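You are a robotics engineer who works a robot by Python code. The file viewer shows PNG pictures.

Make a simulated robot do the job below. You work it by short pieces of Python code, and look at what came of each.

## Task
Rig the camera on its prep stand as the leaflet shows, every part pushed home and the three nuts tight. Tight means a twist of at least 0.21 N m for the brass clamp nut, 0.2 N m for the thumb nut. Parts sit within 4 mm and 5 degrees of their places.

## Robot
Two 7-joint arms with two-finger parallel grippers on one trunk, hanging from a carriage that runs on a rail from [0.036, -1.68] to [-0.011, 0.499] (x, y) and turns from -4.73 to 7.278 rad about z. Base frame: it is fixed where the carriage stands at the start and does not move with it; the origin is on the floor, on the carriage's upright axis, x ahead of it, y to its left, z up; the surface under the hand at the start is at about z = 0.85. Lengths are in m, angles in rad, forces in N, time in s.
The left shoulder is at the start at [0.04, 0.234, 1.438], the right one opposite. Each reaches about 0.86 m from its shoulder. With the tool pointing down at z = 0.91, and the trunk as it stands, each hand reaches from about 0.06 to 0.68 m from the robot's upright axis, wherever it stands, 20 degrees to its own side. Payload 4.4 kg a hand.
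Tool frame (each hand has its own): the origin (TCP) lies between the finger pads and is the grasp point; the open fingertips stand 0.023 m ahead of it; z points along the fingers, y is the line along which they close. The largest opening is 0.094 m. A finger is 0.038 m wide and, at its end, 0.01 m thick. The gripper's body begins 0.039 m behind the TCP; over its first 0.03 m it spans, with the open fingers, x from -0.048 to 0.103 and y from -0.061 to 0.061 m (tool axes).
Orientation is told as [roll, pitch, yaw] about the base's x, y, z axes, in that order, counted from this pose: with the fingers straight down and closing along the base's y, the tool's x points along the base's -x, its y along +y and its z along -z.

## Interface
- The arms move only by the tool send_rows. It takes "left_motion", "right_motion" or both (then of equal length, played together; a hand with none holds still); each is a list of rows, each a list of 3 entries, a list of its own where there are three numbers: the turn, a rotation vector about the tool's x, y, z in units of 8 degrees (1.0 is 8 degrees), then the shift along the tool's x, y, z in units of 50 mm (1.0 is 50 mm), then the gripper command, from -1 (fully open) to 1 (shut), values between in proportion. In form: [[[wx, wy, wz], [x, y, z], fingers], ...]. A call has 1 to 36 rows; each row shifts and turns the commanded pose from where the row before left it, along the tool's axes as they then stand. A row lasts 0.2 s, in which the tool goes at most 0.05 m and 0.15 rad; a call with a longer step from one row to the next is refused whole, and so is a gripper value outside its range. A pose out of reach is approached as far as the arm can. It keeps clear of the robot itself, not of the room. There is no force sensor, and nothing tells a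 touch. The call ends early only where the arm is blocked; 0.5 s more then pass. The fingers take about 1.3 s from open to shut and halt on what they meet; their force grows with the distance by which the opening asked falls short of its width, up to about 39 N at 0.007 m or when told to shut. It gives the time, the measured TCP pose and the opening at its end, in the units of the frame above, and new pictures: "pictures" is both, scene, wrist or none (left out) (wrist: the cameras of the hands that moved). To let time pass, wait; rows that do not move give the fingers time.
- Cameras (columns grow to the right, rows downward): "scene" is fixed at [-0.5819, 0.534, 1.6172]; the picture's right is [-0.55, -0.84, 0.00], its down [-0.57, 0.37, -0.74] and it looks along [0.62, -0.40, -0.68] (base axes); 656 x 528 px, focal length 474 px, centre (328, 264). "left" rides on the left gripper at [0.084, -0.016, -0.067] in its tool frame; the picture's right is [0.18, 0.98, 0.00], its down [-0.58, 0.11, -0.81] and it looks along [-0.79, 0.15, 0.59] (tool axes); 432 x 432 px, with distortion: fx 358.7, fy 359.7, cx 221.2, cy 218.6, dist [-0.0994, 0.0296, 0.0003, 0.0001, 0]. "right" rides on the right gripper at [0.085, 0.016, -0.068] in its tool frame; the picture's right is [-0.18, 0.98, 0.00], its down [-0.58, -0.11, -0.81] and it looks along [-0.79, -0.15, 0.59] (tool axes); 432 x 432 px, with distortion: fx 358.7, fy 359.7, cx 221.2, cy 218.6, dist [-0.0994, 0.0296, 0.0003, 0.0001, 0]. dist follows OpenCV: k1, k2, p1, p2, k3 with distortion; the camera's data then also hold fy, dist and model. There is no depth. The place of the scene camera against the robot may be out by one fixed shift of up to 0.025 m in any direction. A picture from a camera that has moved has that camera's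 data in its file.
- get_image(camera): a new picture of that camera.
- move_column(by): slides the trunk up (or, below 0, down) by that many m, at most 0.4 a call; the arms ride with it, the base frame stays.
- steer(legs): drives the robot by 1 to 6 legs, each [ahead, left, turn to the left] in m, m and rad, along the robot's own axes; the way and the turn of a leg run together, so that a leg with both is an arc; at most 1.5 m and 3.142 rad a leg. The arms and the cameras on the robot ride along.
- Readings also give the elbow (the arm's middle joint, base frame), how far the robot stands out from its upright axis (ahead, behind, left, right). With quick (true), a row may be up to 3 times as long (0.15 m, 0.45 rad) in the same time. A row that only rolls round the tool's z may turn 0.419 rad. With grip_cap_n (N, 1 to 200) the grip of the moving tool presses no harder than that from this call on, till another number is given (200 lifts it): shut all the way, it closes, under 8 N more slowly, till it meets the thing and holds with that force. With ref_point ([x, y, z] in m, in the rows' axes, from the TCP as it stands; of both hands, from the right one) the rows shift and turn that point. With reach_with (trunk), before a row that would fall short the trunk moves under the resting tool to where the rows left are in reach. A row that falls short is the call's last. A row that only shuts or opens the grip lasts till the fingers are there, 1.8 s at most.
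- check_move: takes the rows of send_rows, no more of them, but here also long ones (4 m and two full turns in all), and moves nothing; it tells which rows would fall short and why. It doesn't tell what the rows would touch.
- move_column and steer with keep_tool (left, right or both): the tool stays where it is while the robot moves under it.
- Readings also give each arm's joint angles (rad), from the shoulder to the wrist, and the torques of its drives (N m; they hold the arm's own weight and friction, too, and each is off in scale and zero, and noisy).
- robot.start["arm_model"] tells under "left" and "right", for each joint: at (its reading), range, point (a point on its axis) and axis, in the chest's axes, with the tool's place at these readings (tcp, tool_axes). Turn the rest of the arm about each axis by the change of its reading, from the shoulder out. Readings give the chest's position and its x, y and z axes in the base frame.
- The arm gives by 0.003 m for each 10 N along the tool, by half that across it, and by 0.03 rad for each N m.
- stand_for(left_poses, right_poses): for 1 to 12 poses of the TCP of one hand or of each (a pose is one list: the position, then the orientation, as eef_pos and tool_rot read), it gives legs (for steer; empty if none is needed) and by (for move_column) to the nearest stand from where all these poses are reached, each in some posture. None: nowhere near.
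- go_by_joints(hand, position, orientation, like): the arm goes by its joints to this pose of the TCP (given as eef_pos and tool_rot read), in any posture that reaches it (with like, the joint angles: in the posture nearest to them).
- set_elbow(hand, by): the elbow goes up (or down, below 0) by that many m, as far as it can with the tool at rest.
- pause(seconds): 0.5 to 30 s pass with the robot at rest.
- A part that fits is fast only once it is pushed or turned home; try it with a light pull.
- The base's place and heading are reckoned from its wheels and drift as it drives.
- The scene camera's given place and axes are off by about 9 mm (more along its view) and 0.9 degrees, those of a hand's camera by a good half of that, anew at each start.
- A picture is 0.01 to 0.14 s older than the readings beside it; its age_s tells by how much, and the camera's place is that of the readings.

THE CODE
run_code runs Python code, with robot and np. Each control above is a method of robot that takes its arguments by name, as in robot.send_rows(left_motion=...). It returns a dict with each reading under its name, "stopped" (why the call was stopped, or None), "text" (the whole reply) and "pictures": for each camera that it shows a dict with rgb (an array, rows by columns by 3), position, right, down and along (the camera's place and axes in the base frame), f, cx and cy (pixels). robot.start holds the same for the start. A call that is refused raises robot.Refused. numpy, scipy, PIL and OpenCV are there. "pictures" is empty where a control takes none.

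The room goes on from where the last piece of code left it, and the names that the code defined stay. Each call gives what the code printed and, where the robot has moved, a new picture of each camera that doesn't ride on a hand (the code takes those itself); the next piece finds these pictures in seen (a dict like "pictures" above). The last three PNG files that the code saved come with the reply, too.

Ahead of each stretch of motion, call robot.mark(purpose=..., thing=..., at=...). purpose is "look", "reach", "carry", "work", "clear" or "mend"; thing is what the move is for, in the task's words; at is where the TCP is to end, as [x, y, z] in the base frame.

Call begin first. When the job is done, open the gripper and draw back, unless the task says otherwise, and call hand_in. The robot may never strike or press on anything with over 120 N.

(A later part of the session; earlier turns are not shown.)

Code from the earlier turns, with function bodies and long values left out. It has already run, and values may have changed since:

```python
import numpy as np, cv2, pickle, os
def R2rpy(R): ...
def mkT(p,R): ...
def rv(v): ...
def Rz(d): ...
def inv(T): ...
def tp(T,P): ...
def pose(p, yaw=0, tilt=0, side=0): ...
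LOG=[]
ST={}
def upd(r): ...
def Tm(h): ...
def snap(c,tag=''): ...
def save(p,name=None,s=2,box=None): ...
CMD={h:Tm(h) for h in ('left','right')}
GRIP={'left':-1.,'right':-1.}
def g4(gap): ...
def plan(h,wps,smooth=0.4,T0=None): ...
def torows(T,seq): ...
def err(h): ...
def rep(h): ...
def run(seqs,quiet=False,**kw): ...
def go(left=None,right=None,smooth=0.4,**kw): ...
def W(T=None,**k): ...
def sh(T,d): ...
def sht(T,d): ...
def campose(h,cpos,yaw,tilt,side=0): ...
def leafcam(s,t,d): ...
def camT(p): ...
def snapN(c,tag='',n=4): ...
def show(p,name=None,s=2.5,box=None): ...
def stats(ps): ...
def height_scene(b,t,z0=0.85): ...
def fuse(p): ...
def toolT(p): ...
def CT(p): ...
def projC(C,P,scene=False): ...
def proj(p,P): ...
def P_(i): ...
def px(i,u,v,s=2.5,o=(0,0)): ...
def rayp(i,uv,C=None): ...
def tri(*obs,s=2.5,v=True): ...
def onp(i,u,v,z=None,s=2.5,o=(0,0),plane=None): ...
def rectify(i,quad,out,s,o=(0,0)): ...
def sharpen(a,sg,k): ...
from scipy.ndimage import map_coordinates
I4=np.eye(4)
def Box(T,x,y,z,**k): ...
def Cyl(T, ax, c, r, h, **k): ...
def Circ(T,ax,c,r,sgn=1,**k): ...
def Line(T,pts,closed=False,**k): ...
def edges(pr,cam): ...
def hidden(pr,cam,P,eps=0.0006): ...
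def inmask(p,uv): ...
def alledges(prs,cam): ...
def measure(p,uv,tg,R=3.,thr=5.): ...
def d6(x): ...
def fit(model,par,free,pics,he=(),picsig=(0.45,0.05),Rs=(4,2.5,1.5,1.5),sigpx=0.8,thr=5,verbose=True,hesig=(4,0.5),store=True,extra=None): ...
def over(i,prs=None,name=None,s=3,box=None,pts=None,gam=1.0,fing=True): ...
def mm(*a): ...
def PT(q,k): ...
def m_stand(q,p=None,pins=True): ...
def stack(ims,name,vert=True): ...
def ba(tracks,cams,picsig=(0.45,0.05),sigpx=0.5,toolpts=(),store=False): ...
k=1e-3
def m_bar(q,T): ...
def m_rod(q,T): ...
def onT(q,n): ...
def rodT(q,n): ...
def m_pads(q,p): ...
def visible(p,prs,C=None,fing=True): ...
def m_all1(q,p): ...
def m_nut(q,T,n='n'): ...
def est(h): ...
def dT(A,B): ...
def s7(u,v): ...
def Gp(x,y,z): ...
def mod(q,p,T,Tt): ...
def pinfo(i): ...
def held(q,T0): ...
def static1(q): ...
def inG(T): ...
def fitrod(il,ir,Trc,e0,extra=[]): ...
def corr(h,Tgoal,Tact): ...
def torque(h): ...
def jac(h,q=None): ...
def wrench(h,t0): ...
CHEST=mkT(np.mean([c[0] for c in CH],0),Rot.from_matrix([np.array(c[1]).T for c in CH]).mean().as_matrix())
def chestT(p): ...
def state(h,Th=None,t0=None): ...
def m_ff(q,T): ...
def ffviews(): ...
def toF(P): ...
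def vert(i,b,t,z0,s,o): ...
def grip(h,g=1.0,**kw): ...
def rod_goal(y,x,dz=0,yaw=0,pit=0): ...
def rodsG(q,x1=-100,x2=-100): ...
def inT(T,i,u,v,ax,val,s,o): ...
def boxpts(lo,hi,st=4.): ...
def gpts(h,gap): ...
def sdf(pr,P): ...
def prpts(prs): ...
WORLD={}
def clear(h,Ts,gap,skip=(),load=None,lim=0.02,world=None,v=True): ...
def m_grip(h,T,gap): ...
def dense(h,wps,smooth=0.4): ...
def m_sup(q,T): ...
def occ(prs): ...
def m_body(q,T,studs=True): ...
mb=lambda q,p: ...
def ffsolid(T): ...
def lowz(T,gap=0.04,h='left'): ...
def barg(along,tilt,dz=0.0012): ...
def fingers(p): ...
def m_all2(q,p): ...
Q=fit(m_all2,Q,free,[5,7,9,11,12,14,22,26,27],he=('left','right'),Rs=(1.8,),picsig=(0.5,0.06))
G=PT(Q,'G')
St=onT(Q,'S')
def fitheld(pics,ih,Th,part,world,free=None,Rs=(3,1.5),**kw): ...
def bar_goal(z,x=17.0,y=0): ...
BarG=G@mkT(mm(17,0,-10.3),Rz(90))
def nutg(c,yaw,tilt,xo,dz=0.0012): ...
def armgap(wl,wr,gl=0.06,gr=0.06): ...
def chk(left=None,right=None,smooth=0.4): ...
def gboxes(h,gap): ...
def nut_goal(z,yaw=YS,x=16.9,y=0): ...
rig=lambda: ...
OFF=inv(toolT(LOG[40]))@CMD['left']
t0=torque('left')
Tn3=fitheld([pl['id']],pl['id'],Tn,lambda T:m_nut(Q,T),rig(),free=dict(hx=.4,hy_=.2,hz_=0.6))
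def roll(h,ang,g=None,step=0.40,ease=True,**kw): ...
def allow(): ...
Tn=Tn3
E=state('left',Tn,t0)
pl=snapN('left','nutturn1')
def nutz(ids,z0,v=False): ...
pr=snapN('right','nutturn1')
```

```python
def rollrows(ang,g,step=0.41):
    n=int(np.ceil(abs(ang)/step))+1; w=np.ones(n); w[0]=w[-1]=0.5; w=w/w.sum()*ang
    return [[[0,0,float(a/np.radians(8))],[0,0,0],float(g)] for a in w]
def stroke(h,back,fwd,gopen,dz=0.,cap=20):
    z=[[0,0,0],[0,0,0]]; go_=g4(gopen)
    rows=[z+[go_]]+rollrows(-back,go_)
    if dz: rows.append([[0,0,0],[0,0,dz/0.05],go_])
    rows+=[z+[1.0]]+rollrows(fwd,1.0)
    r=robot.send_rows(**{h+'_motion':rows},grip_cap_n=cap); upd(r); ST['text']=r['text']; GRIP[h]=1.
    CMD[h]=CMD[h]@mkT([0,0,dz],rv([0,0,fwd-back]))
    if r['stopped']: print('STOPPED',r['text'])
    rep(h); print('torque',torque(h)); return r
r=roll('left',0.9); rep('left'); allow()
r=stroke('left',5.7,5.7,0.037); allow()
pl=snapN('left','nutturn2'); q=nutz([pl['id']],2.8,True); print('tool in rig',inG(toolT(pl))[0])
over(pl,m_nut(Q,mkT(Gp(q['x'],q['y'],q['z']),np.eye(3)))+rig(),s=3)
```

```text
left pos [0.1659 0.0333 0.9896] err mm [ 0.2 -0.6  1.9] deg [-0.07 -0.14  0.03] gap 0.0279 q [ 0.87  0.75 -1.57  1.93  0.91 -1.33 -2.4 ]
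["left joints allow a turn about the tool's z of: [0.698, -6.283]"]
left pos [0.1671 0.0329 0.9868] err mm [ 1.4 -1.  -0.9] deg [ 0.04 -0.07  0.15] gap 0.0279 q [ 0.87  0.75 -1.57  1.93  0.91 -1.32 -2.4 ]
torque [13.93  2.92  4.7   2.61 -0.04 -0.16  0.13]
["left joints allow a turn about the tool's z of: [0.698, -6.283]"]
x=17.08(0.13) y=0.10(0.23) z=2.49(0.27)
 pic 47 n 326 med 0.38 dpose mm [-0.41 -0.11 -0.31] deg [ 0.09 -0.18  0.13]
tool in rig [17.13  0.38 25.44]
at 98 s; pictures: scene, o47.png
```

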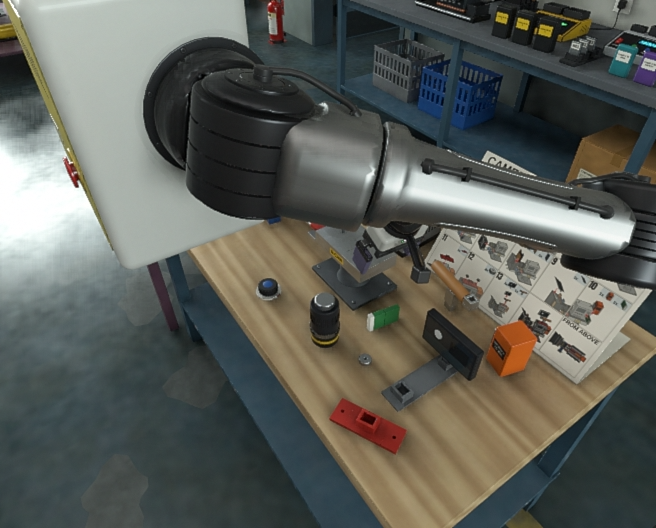

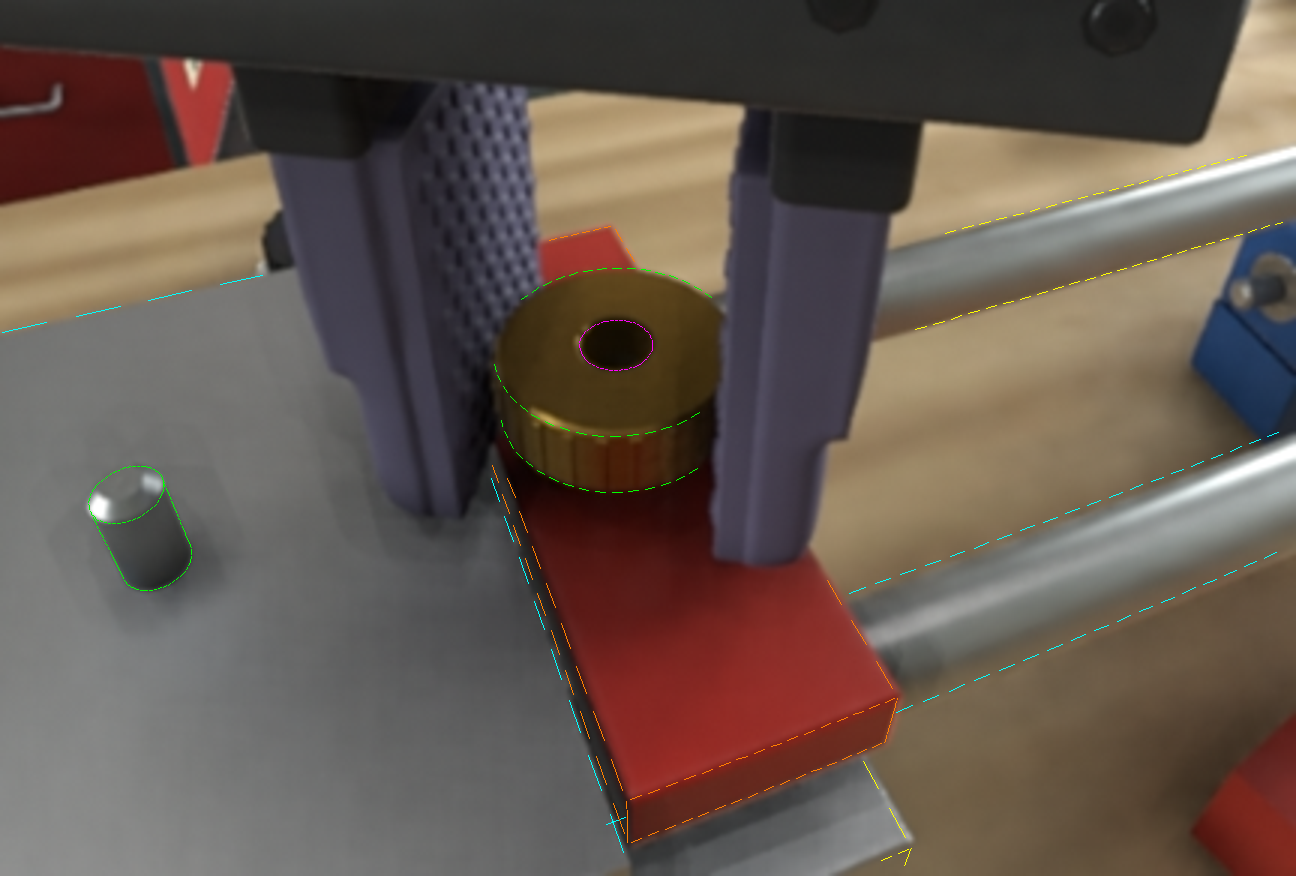

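```python
z=2.5
for i in range(2):
    r=stroke('left',5.7,5.7,0.037)
    pl=snapN('left','nutturn'); q=nutz([pl['id']],z-1.1); z=q['z']; print('nut z',round(z,2),'tool in rig',inG(toolT(pl))[0])
    if abs(torque('left')[6])>0.28 or r['stopped']: break
over(pl,m_nut(Q,mkT(Gp(q['x'],q['y'],q['z']),np.eye(3)))+rig(),s=3)
```

```text
left pos [0.1659 0.0331 0.9881] err mm [ 0.2 -0.8  0.4] deg [-0.05 -0.22  0.03] gap 0.0282 q [ 0.88  0.74 -1.58  1.92  0.91 -1.32 -2.4 ]
torque [14.74  2.71  5.05  3.1   0.04 -0.08  0.03]
nut z 1.52 tool in rig [16.72 -0.16 26.12]
left pos [0.1673 0.0331 0.9869] err mm [ 1.6 -0.8 -0.8] deg [ 0.11 -0.18  0.03] gap 0.0279 q [ 0.89  0.74 -1.59  1.92  0.92 -1.32 -2.39]
torque [15.77  1.46  5.78  3.67 -0.05  0.56  0.03]
nut z 0.22 tool in rig [17.15  0.52 25.49]
at 115 s; pictures: scene, o49.png
```

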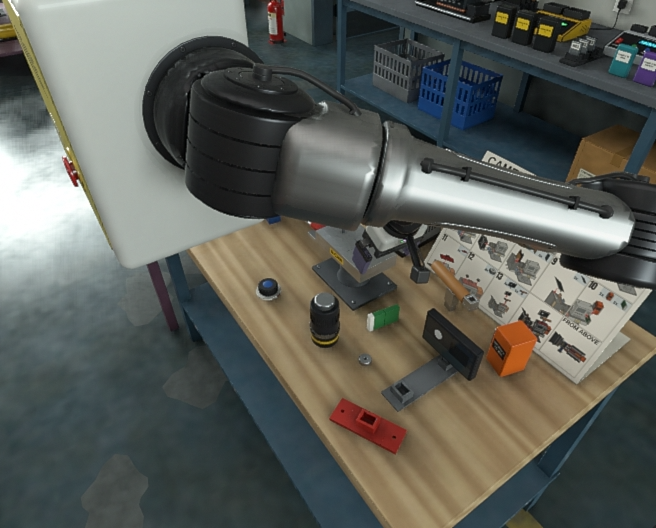

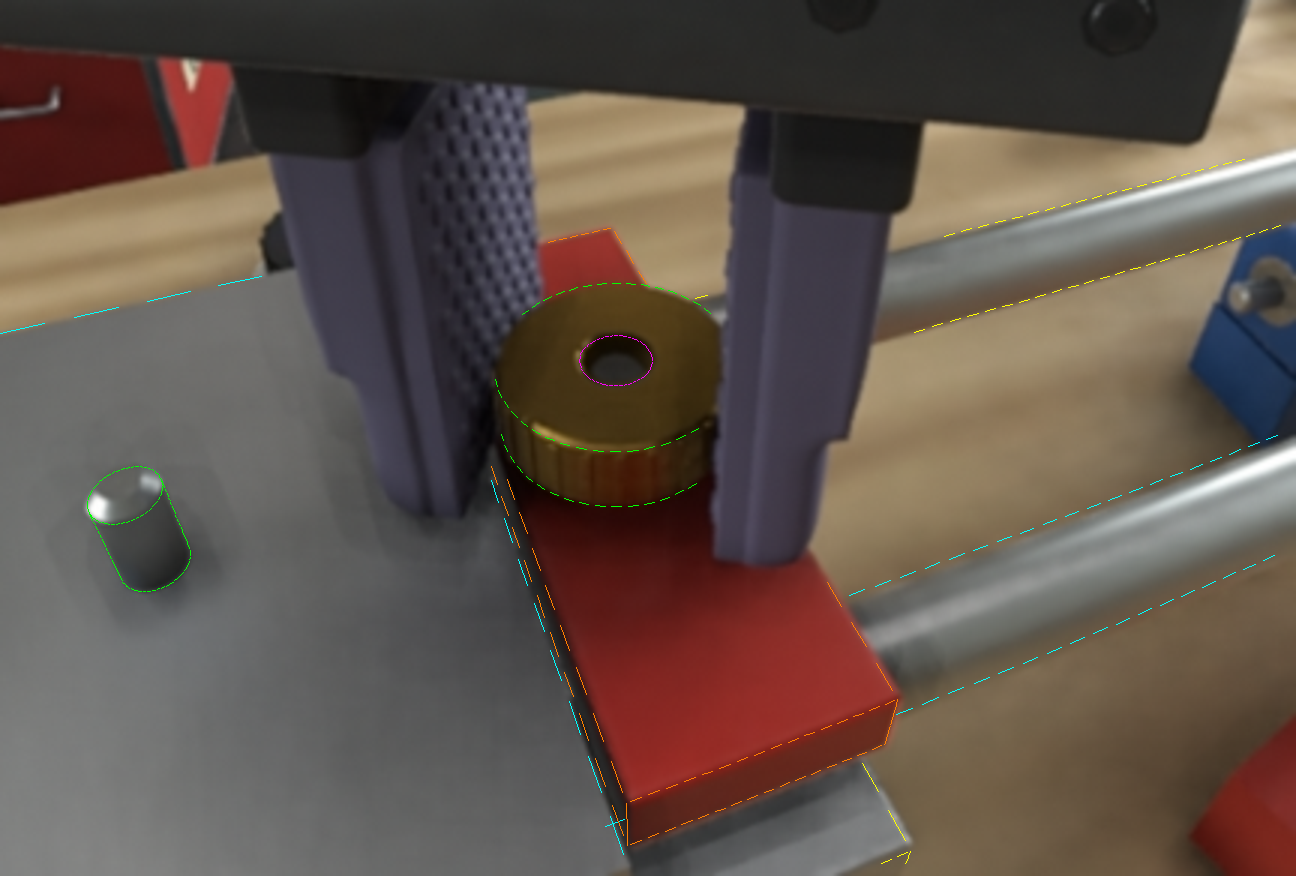

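```python
def t7(h,n=1): return torque(h)[6]
r=stroke('left',5.7,3.3,0.037)
done=3.3
while done<6.0 and abs(t7('left')-0.06)<0.12 and not r['stopped']:
    r=roll('left',0.8,ease=False); done+=0.8; print(round(done,1),'t7',t7('left'),'yaw err',err('left')[1][2].round(2),'z',ST['left_eef_pos'][2],'gap',ST['left_finger_gap'],'q7',ST['left_joint angles'][6])
pl=snapN('left','nutturn'); q=nutz([pl['id']],-0.7); print('nut z',round(q['z'],2),'tool in rig',inG(toolT(pl))[0]); allow()
over(pl,m_nut(Q,mkT(Gp(q['x'],q['y'],q['z']),np.eye(3)))+rig(),s=3)
```

```text
left pos [0.1666 0.0313 0.9882] err mm [ 0.9 -2.6  0.5] deg [ 0.19 -0.02  0.27] gap 0.0278 q [ 0.51  0.68 -1.09  1.93  0.76 -1.56 -0.21]
torque [10.29  4.67  2.67  2.18 -0.25 -0.09  0.03]
4.1 t7 -0.11 yaw err 0.38 z 0.9879 gap 0.0278 q7 -0.925
nut z -0.63 tool in rig [17.86  0.02 27.64]
["left joints allow a turn about the tool's z of: [2.618, -5.061]"]
at 124 s; pictures: scene, o50.png
```

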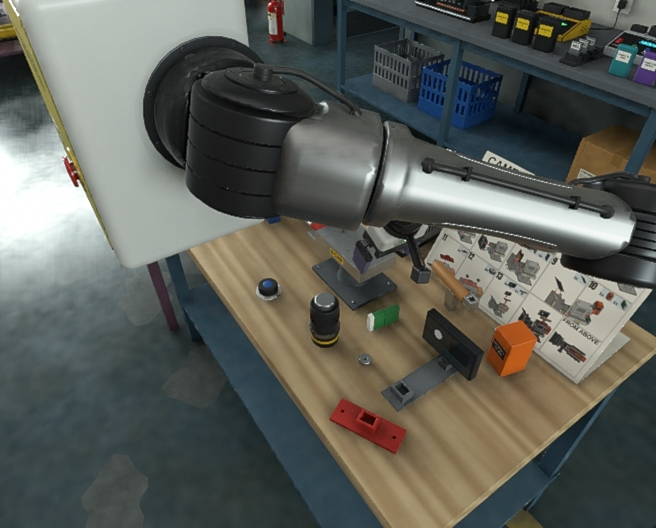

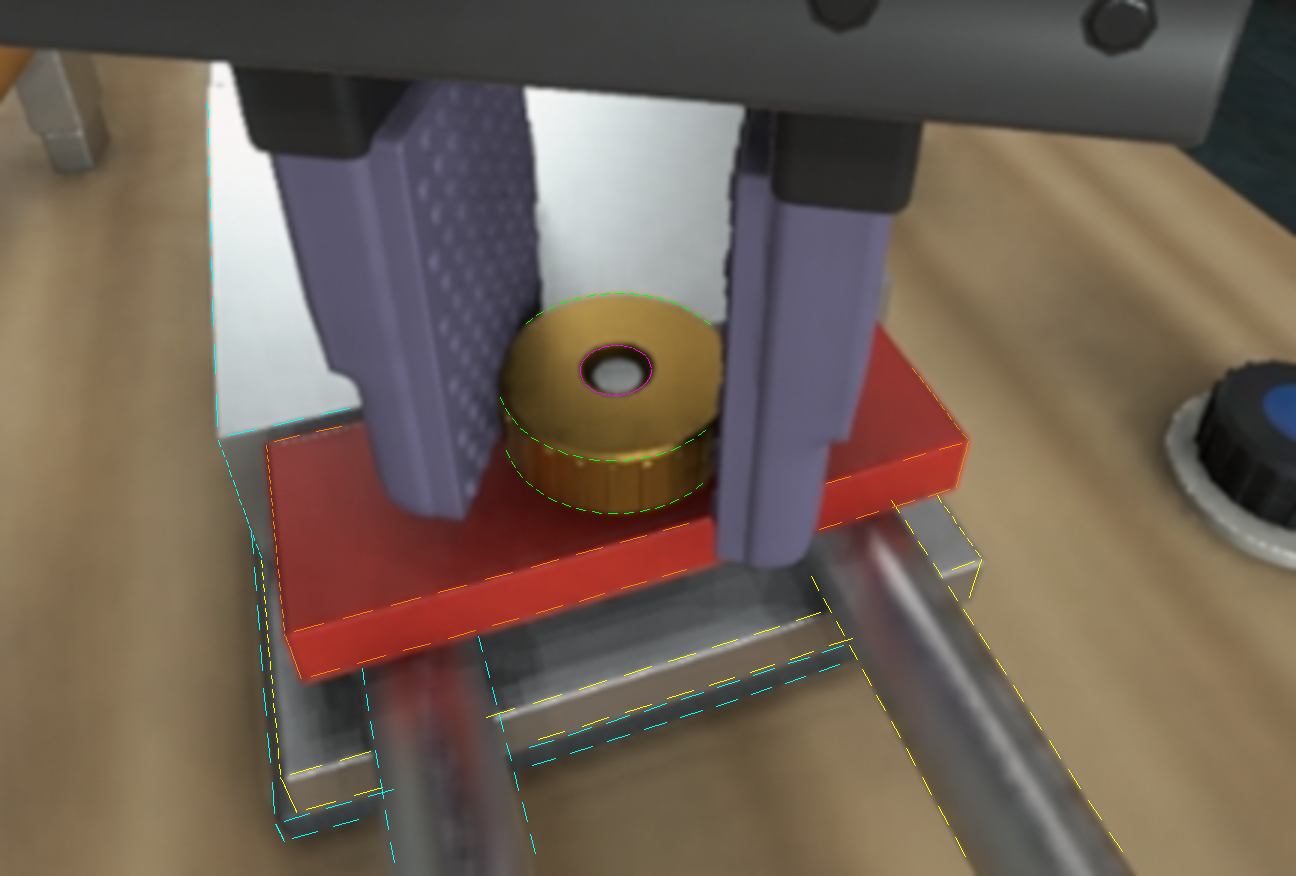

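```python
for i in range(4):
    r=roll('left',0.35,ease=False); done+=0.35; print(round(done,2),'t7',t7('left'),'yaw err',err('left')[1][2].round(2),'z',ST['left_eef_pos'][2],'gap',ST['left_finger_gap'],'q7',ST['left_joint angles'][6])
    if t7('left')<-0.3 or r['stopped']: break
ts=[]
for i in range(2):
    r=robot.pause(seconds=0.5); upd(r); ts.append(t7('left'))
print(ts)
pl=snapN('left','nutturn'); q=nutz([pl['id']],-0.7); print('nut z',round(q['z'],2))
over(pl,m_nut(Q,mkT(Gp(q['x'],q['y'],q['z']),np.eye(3)))+rig(),s=3)
```

```text
4.45 t7 -0.18 yaw err 0.49 z 0.989 gap 0.0279 q7 -1.239
4.8 t7 -0.17 yaw err 0.55 z 0.9889 gap 0.0279 q7 -1.553
5.15 t7 -0.04 yaw err 0.09 z 0.9879 gap 0.0279 q7 -1.883
5.5 t7 -0.1 yaw err 0.38 z 0.987 gap 0.0282 q7 -2.197
[np.float64(-0.06), np.float64(0.04)]
nut z -0.49
at 128 s; pictures: scene, o51.png
```

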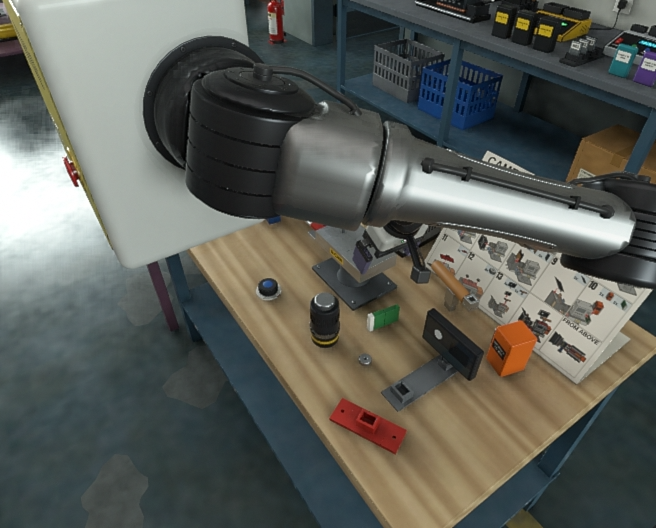

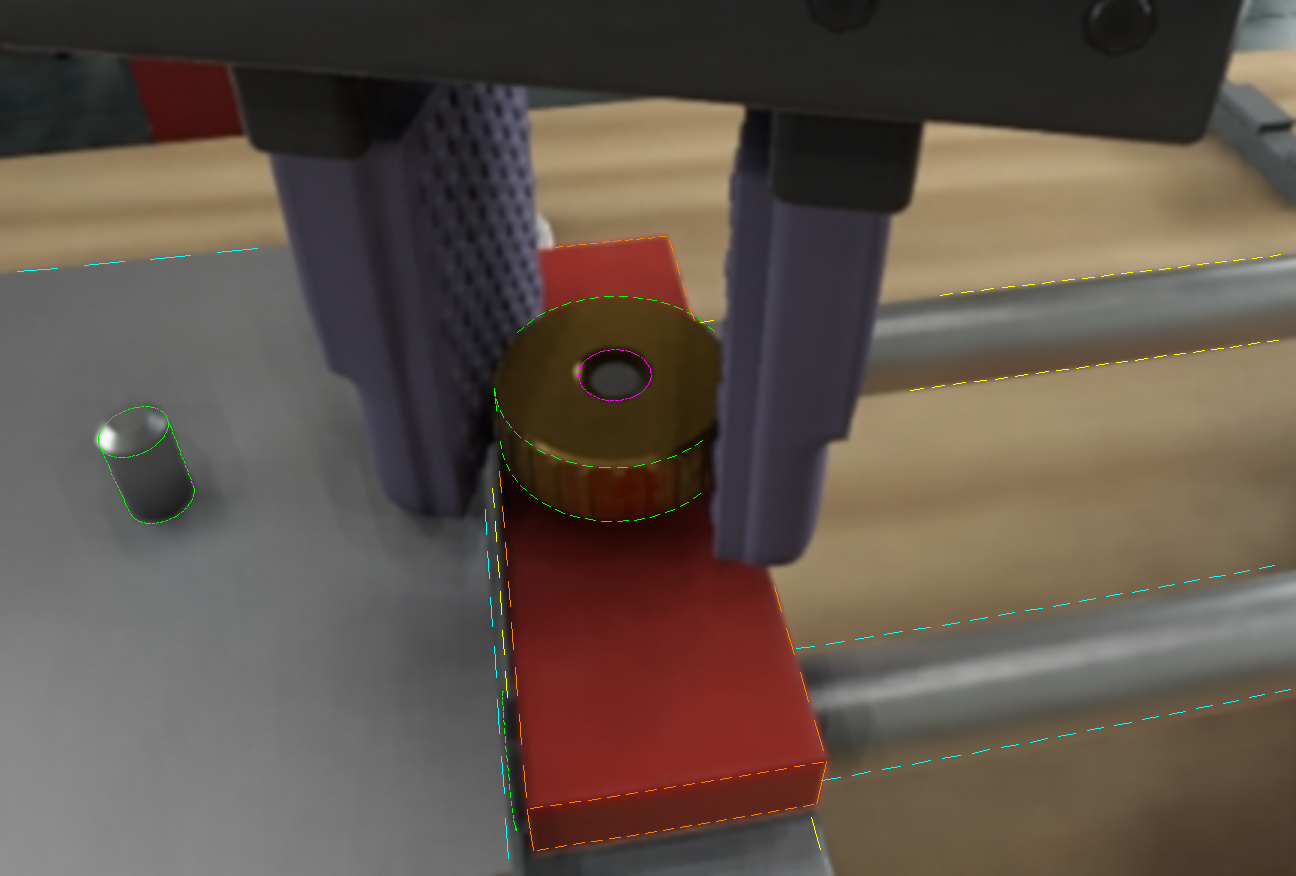

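```python
def knurl(p,T,R,z0,z1):
    # brightness round the nut's rim, by angle in the tool's frame
    Tt=toolT(p); c=tp(inv(Tt),T[:3,3]); a=np.radians(np.arange(-45,45.1,0.5)); out=[]
    for z in np.linspace(z0,z1,6):
        P=tp(Tt,np.c_[c[0]+R*np.cos(a),c[1]+R*np.sin(a),np.full(len(a),c[2]-z)]); uv=proj(p,P)
        out.append(map_coordinates(p['rgb'].astype(float).sum(2),[uv[:,1],uv[:,0]],order=3))
    from scipy.ndimage import gaussian_filter1d as gf
    o=np.log(np.mean(out,0)+10); return o-gf(o,8)
def kshift(a,b):
    s=np.arange(-16,17); c=[np.corrcoef(a[20:-20],np.roll(b,-i)[20:-20])[0,1] for i in s]; return s[int(np.argmax(c))]*0.5,round(max(c),2)
NG=mkT(Gp(17,0,-0.6),np.eye(3))
grip('left',1.0,grip_cap_n=32)
pa=snapN('left','k0',8)
r=roll('left',0.07,ease=False); print('t7',t7('left'),'yaw err',err('left')[1][2].round(2),'gap',ST['left_finger_gap'])
pb=snapN('left','k1',8); print('knurl shift deg',kshift(knurl(pa,NG,.0148,.006,.011),knurl(pb,NG,.0148,.006,.011)))
stack([over(p,None,s=10,box=(160,260,250,320),name=False,gam=.6) for p in (pa,pb)],'a.png')
```

```text
left gap 0.0276
t7 -0.17 yaw err 0.72 gap 0.0277
knurl shift deg (np.float64(-1.0), np.float64(0.55))
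at 129 s; pictures: scene, a.png
```

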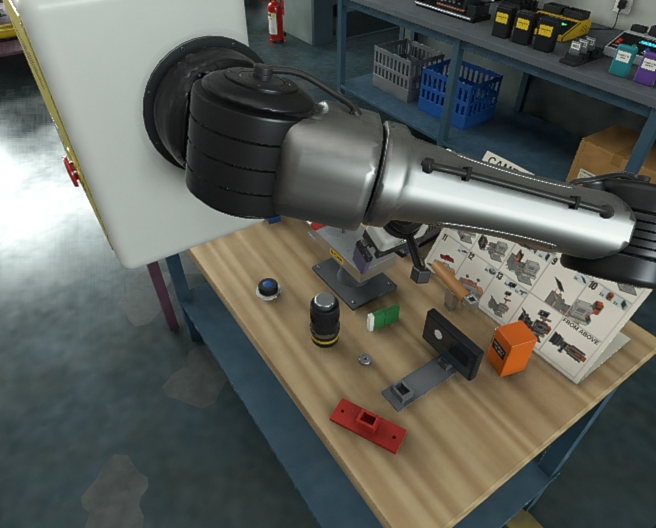

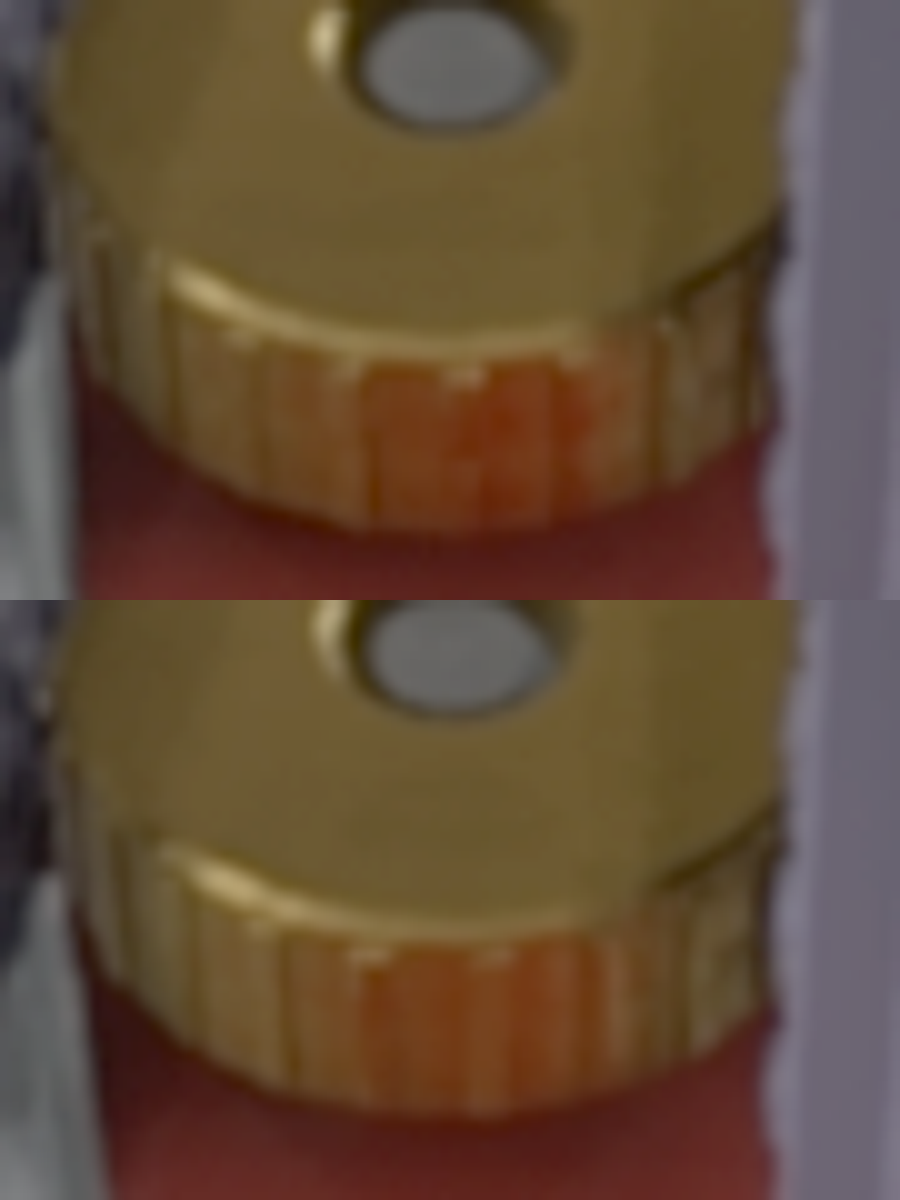

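```python
grip('left',1.0,grip_cap_n=200)
pa=snapN('left','k2',8)
r=roll('left',0.393,ease=False); print('t7',t7('left'),'yaw err',err('left')[1][2].round(2),'gap',ST['left_finger_gap'],ST['left_joint angles'])
pb=snapN('left','k3',8)
stack([over(p,None,s=10,box=(160,260,250,320),name=False,gam=.6) for p in (pa,pb)],'a.png')
```

```text
left gap 0.0275
t7 -0.27 yaw err 0.55 gap 0.0275 [0.923, 0.745, -1.641, 1.929, 0.92, -1.292, -2.62]
at 130 s; pictures: scene, a.png
```

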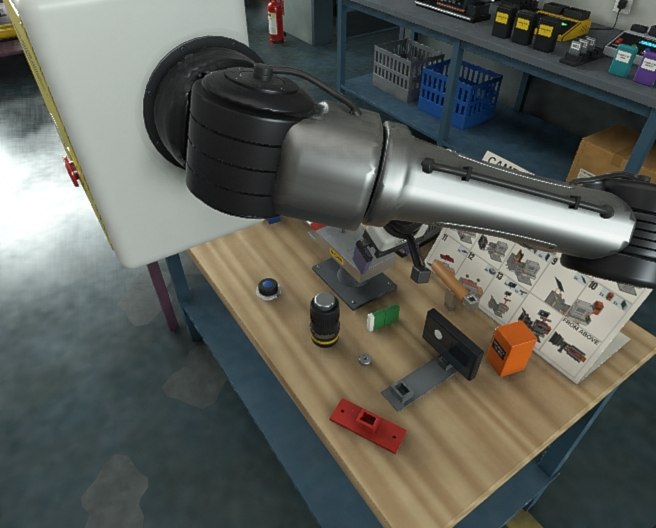

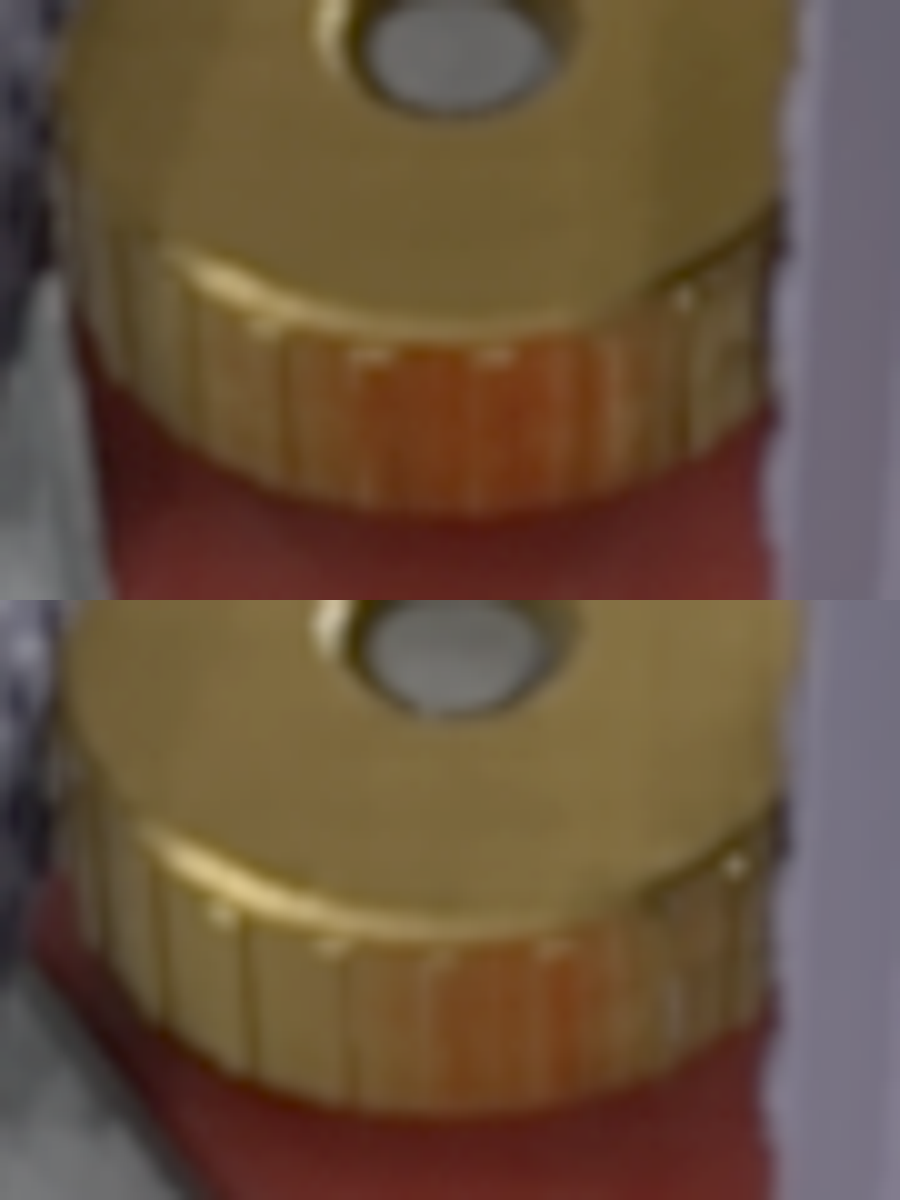

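```python
WORLD['bnut']=m_nut(Q,NG); WORLD.pop('rhand')
Ct=onT(Q,'C'); Q['Cs']=52
def studgrasp(Tbody,h,rel,tilt,xo=3,dz=1.8):
    s=1 if h=='left' else -1
    R=Rz(rel); T=pose(mm(s*Q['Cs'],0,150),rel,tilt); 
    T=sh(T,R@mm(-xo,0,0)); T=sh(T,[0,0,(Q['CH']+dz)*k-lowz(T,0.02)]); return Tbody@T
BodyG=G@mkT(mm(-75,0,0),np.eye(3))
def p6(T): return [*T[:3,3].tolist(),*R2rpy(T[:3,:3]).tolist()]
for relL,relR,ti in((-140,40,12),(-125,55,12),(-160,20,15)):
    L=[studgrasp(T,'left',relL,ti) for T in (Ct,sh(Ct,[0,0,.15]),BodyG)]; Rr=[studgrasp(T,'right',relR,ti) for T in (Ct,sh(Ct,[0,0,.15]),BodyG)]
    print(relL,L[0][:3,3],tp(inv(L[0]),tp(Ct,mm(52,0,135)))*1e3); clear('left',L[0],0.03,world={'r':m_grip('right',Rr[0],.03),'body':m_body(Q,Ct)},lim=.06)
    print(robot.stand_for(left_poses=[p6(T) for T in L],right_poses=[p6(T) for T in Rr])['text'])
    w=tp(L[0],[0,0,-.162]); print('wrist',w,[round(np.linalg.norm(w-[.226,.377,z]),3) for z in(1.438,1.34,1.29,1.24)])
```

```text
-140 [ 0.1197 -0.2317  1.0008] [ 0.378  -0.     16.2076]
  clear: tip-/body 1.8, tip+/body 3.0, fin-/body 14.3, fin+/body 14.4, body/r 30.2, xbox/r 30.2, rail/r 31.3, tip-/r 42.4, fin-/r 43.3
legs: [[0.2353, 0.0061, 0.0]]
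by: 0.1
wrist [ 0.144  -0.255   1.1592] [np.float64(0.696), np.float64(0.662), np.float64(0.651), np.float64(0.642)]
-125 [ 0.1201 -0.231   1.0008] [ 0.378   0.     16.2076]
  clear: tip-/body 1.8, tip+/body 3.1, body/r 14.0, xbox/r 14.2, fin-/body 14.3, fin+/body 14.4, rail/r 19.2, wrist/r 25.8, fin-/r 36.1
legs: [[0.2353, 0.0061, 0.0]]
by: 0.1
wrist [ 0.1497 -0.2473  1.1592] [np.float64(0.688), np.float64(0.654), np.float64(0.642), np.float64(0.634)]
-160 [ 0.1188 -0.2323  1.0014] [ 1.4033 -0.     16.8284]
  clear: tip-/body 1.8, tip+/body 2.3, fin+/body 14.8, fin-/body 14.8, xbox/r 34.3, rail/body 46.9, body/r 53.8, rail/r 54.2, tip-/r 55.1
legs: [[0.2561, 0.0067, 0.0]]
by: 0.1
wrist [ 0.1374 -0.2699  1.1579] [np.float64(0.71), np.float64(0.678), np.float64(0.666), np.float64(0.658)]
at 130 s; pictures: scene
```

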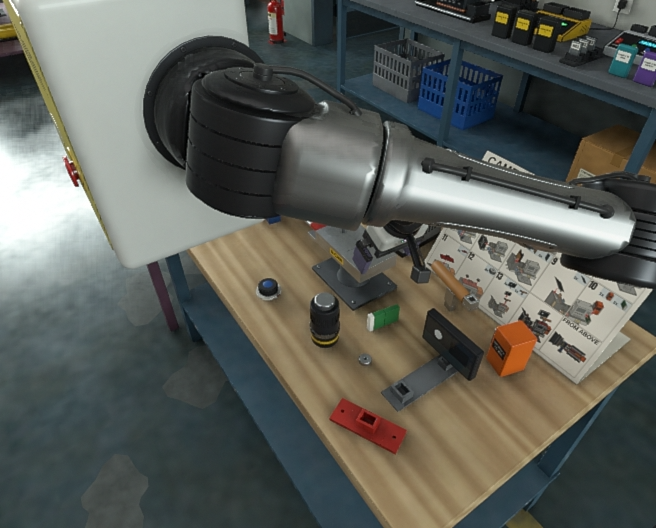

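```python
T0=CMD['left']
wl=[W(g=g4(0.04),t=0.6),W(sh(T0,[0,0,.04]),v=0.12),W(pose([0.235,0.0,1.10],-235,12),g=g4(0.03))]
clear('left',dense('left',wl)[6:],0.04); chk(wl)
robot.mark(purpose='clear',thing='brass clamp nut',at=[0.235,0.0,1.10])
r=go(wl)
pl=snapN('left','predrive'); pr=snapN('right','predrive'); chest0=np.array(ST['chest position']); print(ST['robot x, y, heading'])
robot.mark(purpose='reach',thing='camera body',at=[0.235,-0.14,1.10])
r=robot.steer(legs=[[0.14,0.003,0.0]]); upd(r); print(r['text'])
pl2=snapN('left','postdrive'); pr2=snapN('right','postdrive')
rig=lambda: m_stand(Q)+rodsG(Q)+m_bar(Q,BarG)+m_nut(Q,NG)
for p in (pl2,pr2):
    p['Tf']=p['T']
over(pl,rig(),s=3); over(pl2,rig()+m_body(Q,Ct),s=3); over(pr2,rig()+m_body(Q,Ct),s=3)
```

```text
clear: 
17 rows: every row is in reach
left pos [ 0.2351 -0.0006  1.0998] err mm [ 0.1 -0.6 -0.2] deg [-0.05 -0.17  0.05] gap 0.0306 q [ 0.96  0.94 -1.33  1.96  1.36 -1.46 -1.55]
[-0.0115, 0.4219, -1.578]
clock: 136.4
left_eef_pos: [0.2386, -0.1378, 1.0997]
left_tool_rot: [-0.001, -0.206, 2.185]
left_finger_gap: 0.0306
left_joint angles: [0.963, 0.942, -1.328, 1.958, 1.358, -1.461, -1.553]
left_joint torques: [13.38, 4.37, 5.54, 0.65, 0.11, -0.12, 0.01]
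left_elbow: [0.5131, 0.0325, 1.3057]
right_eef_pos: [-0.0765, -0.0689, 1.0585]
right_tool_rot: [0.002, -0.352, -0.053]
right_finger_gap: 0.0941
right_joint angles: [1.29, 0.613, -1.997, 2.124, 0.979, -0.874, 0.168]
right_joint torques: [16.22, -2.48, 8.68, 3.35, 0.23, 0.42, -0.29]
right_elbow: [-0.4327, -0.065, 1.3387]
trunk travel left (down, up): [-0.576, 0.194]
robot x, y, heading: [-0.0061, 0.2829, -1.578]
stands out: [0.516, 0.094, 0.595, 0.503]
chest position: [-0.0067, 0.2805, 1.4392]
chest axes: [[-0.0033, -1.0, 0.0001], [1.0, -0.0033, 0.0], [0.0, 0.0001, 1.0]]
at 136 s; pictures: scene, o56.png, o58.png, o59.png
```

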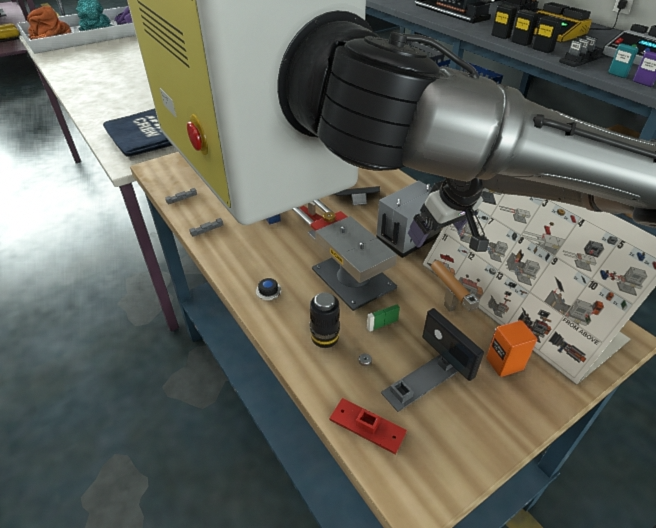

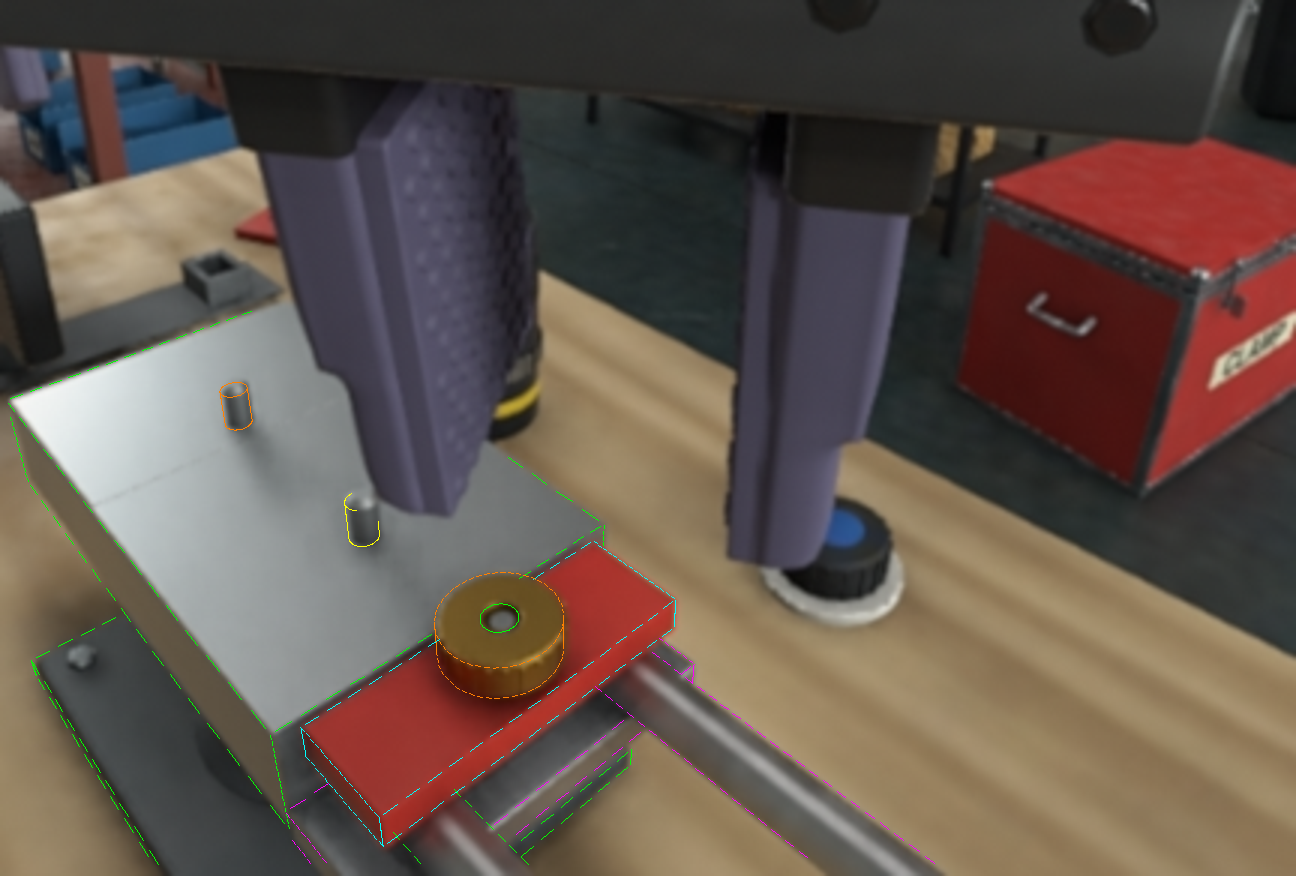

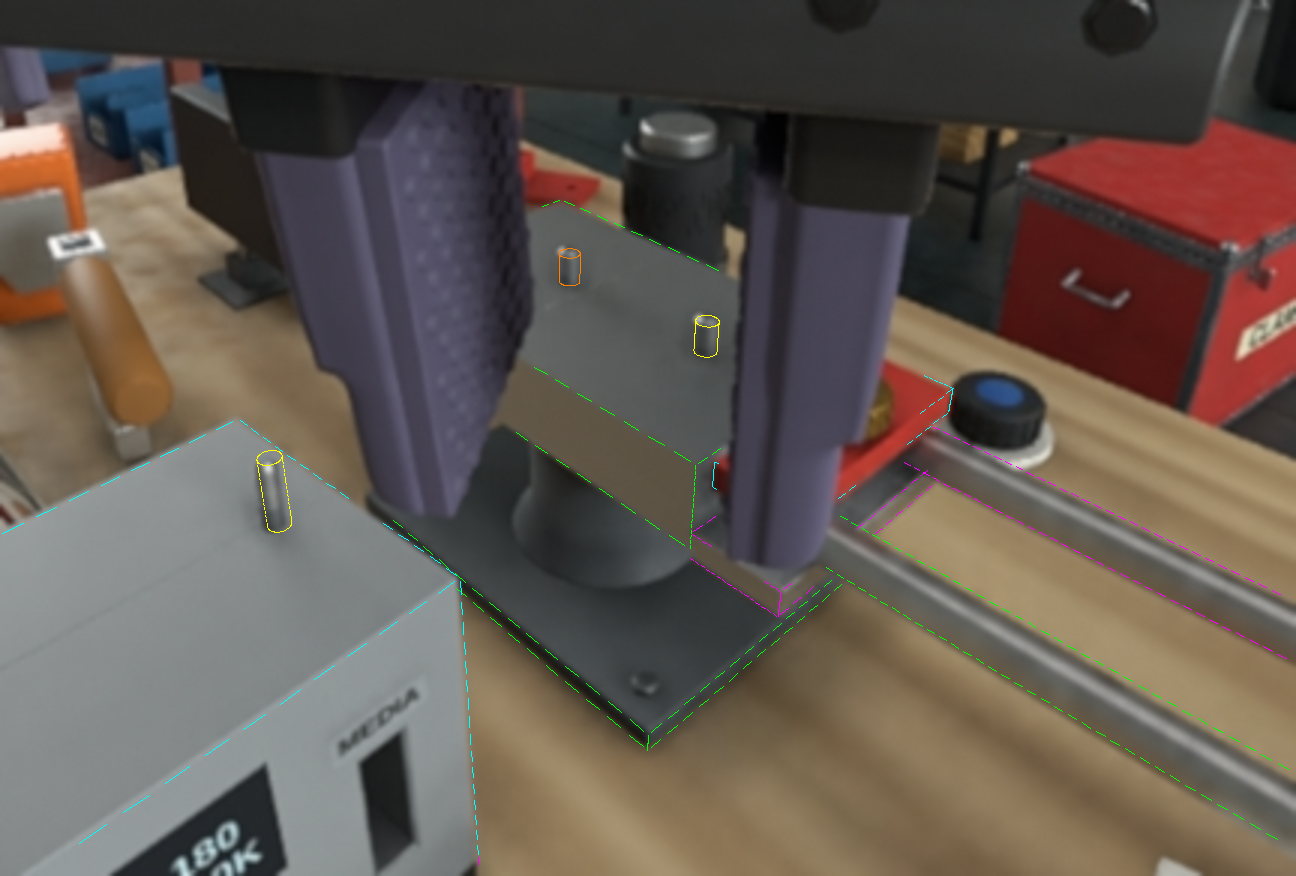

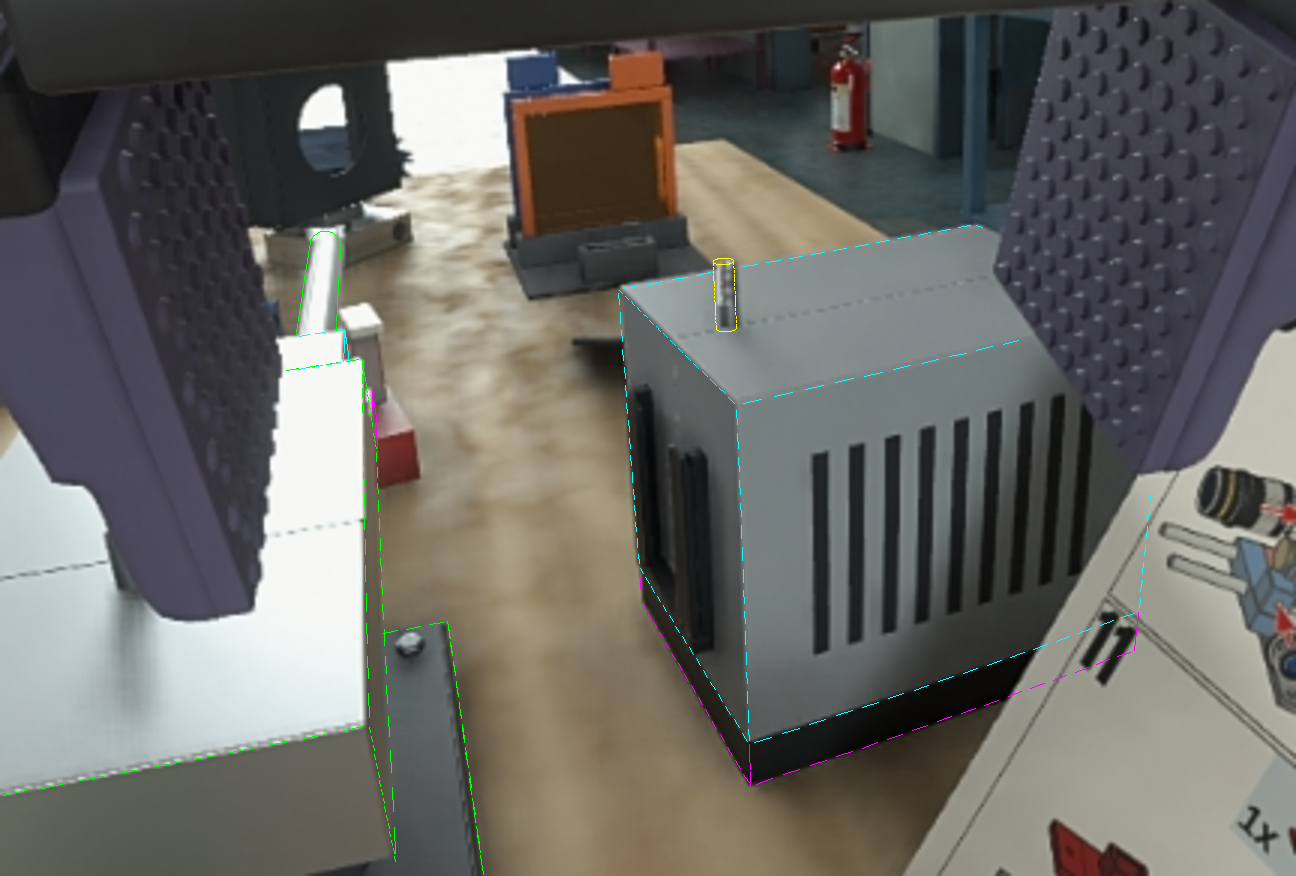

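```python
for p in LOG:
    if 'chest' in p and p['id']<58: p['CH']=CHEST.copy()
c0=CHEST[:3,3].copy(); Mv=mkT(c0+mm(2.2,-138.1,0),rv([0,0,.0023]))@mkT(-c0,np.eye(3))
CHEST=Mv@CHEST
for h in CMD: CMD[h]=Mv@CMD[h]
def chestT(p):
    T=p.get('CH',CHEST).copy(); p['CH']=T
    if abs(p['chest'][0][2]-T[2,3])>0.004: T=T.copy(); T[2,3]=p['chest'][0][2]
    return T
for i in (58,59): LOG[i].pop('Tf'); print(dT(toolT(LOG[i]),CMD[LOG[i]['cam']]))
Q.update(Mx0=-52,Mz0=46,Mz1=88,Mw=10)
LOG[58]['Tf']; _=fit(lambda q,p:rig()+occ(m_body(Q,Ct))+m_sup(Q,St),Q,{'Cx':.01},[58,59],picsig=(2,0.15),Rs=(3,1.5),store=False)
print([np.round(tp(inv(Ct),onp(58,u,v,None,3,(0,140),plane=(tp(Ct,mm(0,48,0)),Ct[:3,1])))*1e3,1) for u,v in((359,765),(404,730),(414,845),(376,873))])
```

```text
(array([ 0.21, -0.13, -0.53]), array([-0.17, -0.17, -0.  ]))
(array([ 0.35, -0.51, -1.67]), array([ 0.08, -0.11, -0.16]))
Cx=111.85(0.01)
 pic 58 n 462 med 0.37 dpose mm [0.8  0.68 2.1 ] deg [-0.22 -0.19  0.23]
 pic 59 n 532 med 0.32 dpose mm [ 0.8  -0.82 -0.17] deg [ 0.   -0.04  0.1 ]
[array([-35.8,  48. ,  88.2]), array([-49.4,  48. ,  88. ]), array([-48.5,  48. ,  44.5]), array([-36.1,  48. ,  46.6])]
at 136 s; pictures: none, as the robot has not moved
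```

```python
relL,relR,ti=-143,37,13
HL=studgrasp(I4,'left',relL,ti); HR=studgrasp(I4,'right',relR,ti)
def bodypath(Ts,**kw):
    # both hands on one path of the body; Ts: list of (T,v)
    sv=dict(CMD); seq=plan('left',[W(T,v=v,w=kw.get('w',0.5)) for T,v in Ts[1:]],kw.get('smooth',0.4),T0=Ts[0][0]); return [T for T,g in seq]
Bp=[(Ct,0),(sh(Ct,[0,0,.03]),.06),(sh(Ct,[0,0,.135]),.14),(mkT(mm(92,-70,1000),Rz(-40)),.14),(sh(BodyG,[0,0,.032]),.14),(sh(BodyG,[0,0,.018]),.05)]
BS=bodypath(Bp); print(len(BS))
wl=[W(pose([0.17,-0.23,1.09],-228,12)),W(sh(Ct@HL,[0,0,.045]),v=0.15)]
wr=[W(pose([0.02,-0.09,1.09],-25,15),g=g4(0.03)),W(sh(Ct@HR,[0,0,.045]),v=0.15)]
clear('left',dense('left',wl),0.03); clear('right',dense('right',wr),0.06); armgap(wl,wr,.03,.05); chk(wl,wr)
def chkseq(sl,sr):
    print(robot.check_move(left_motion=torows(CMD['left'],[(T,0) for T in sl]),right_motion=torows(CMD['right'],[(T,0) for T in sr]))['text'])
a=[t for t,g in plan('left',wl)]; b=[t for t,g in plan('right',wr)]; a+=a[-1:]*(len(b)-len(a)); b+=b[-1:]*(len(a)-len(b))
chkseq(a[1::2]+[Ct@HL]+[T@HL for T in BS]+[BodyG@HL],b[1::2]+[Ct@HR]+[T@HR for T in BS]+[BodyG@HR])
clear('right',[T@HR for T in BS],0.006,skip=('body','table'),load=m_body(Q,inv(HR)),lim=0.03); clear('left',[T@HL for T in BS],0.006,skip=('body','table'),lim=0.03)
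```

```text
25
  clear: 
  clear: 
hands apart mm [100, 100, 100, 100, 100, 71.4, 42.7, 32.7, 30.9]
9 rows: every row is in reach
left hand would fall short: row 26, 27, 28, 29, 30, 31 (row 26: joint 4 at its end (1 is at the shoulder); short by 0.017 m and 0.087 rad; the last pose is in reach with the trunk moved by 0.05 m; with reach_with the robot looks for a place from which the rows are in reach)
  clear: LOAD/stand 6.1, LOAD/bnut 9.1, LOAD/bar 20.1, LOAD/rods 28.4
  clear:
at 136 s; pictures: scene
```

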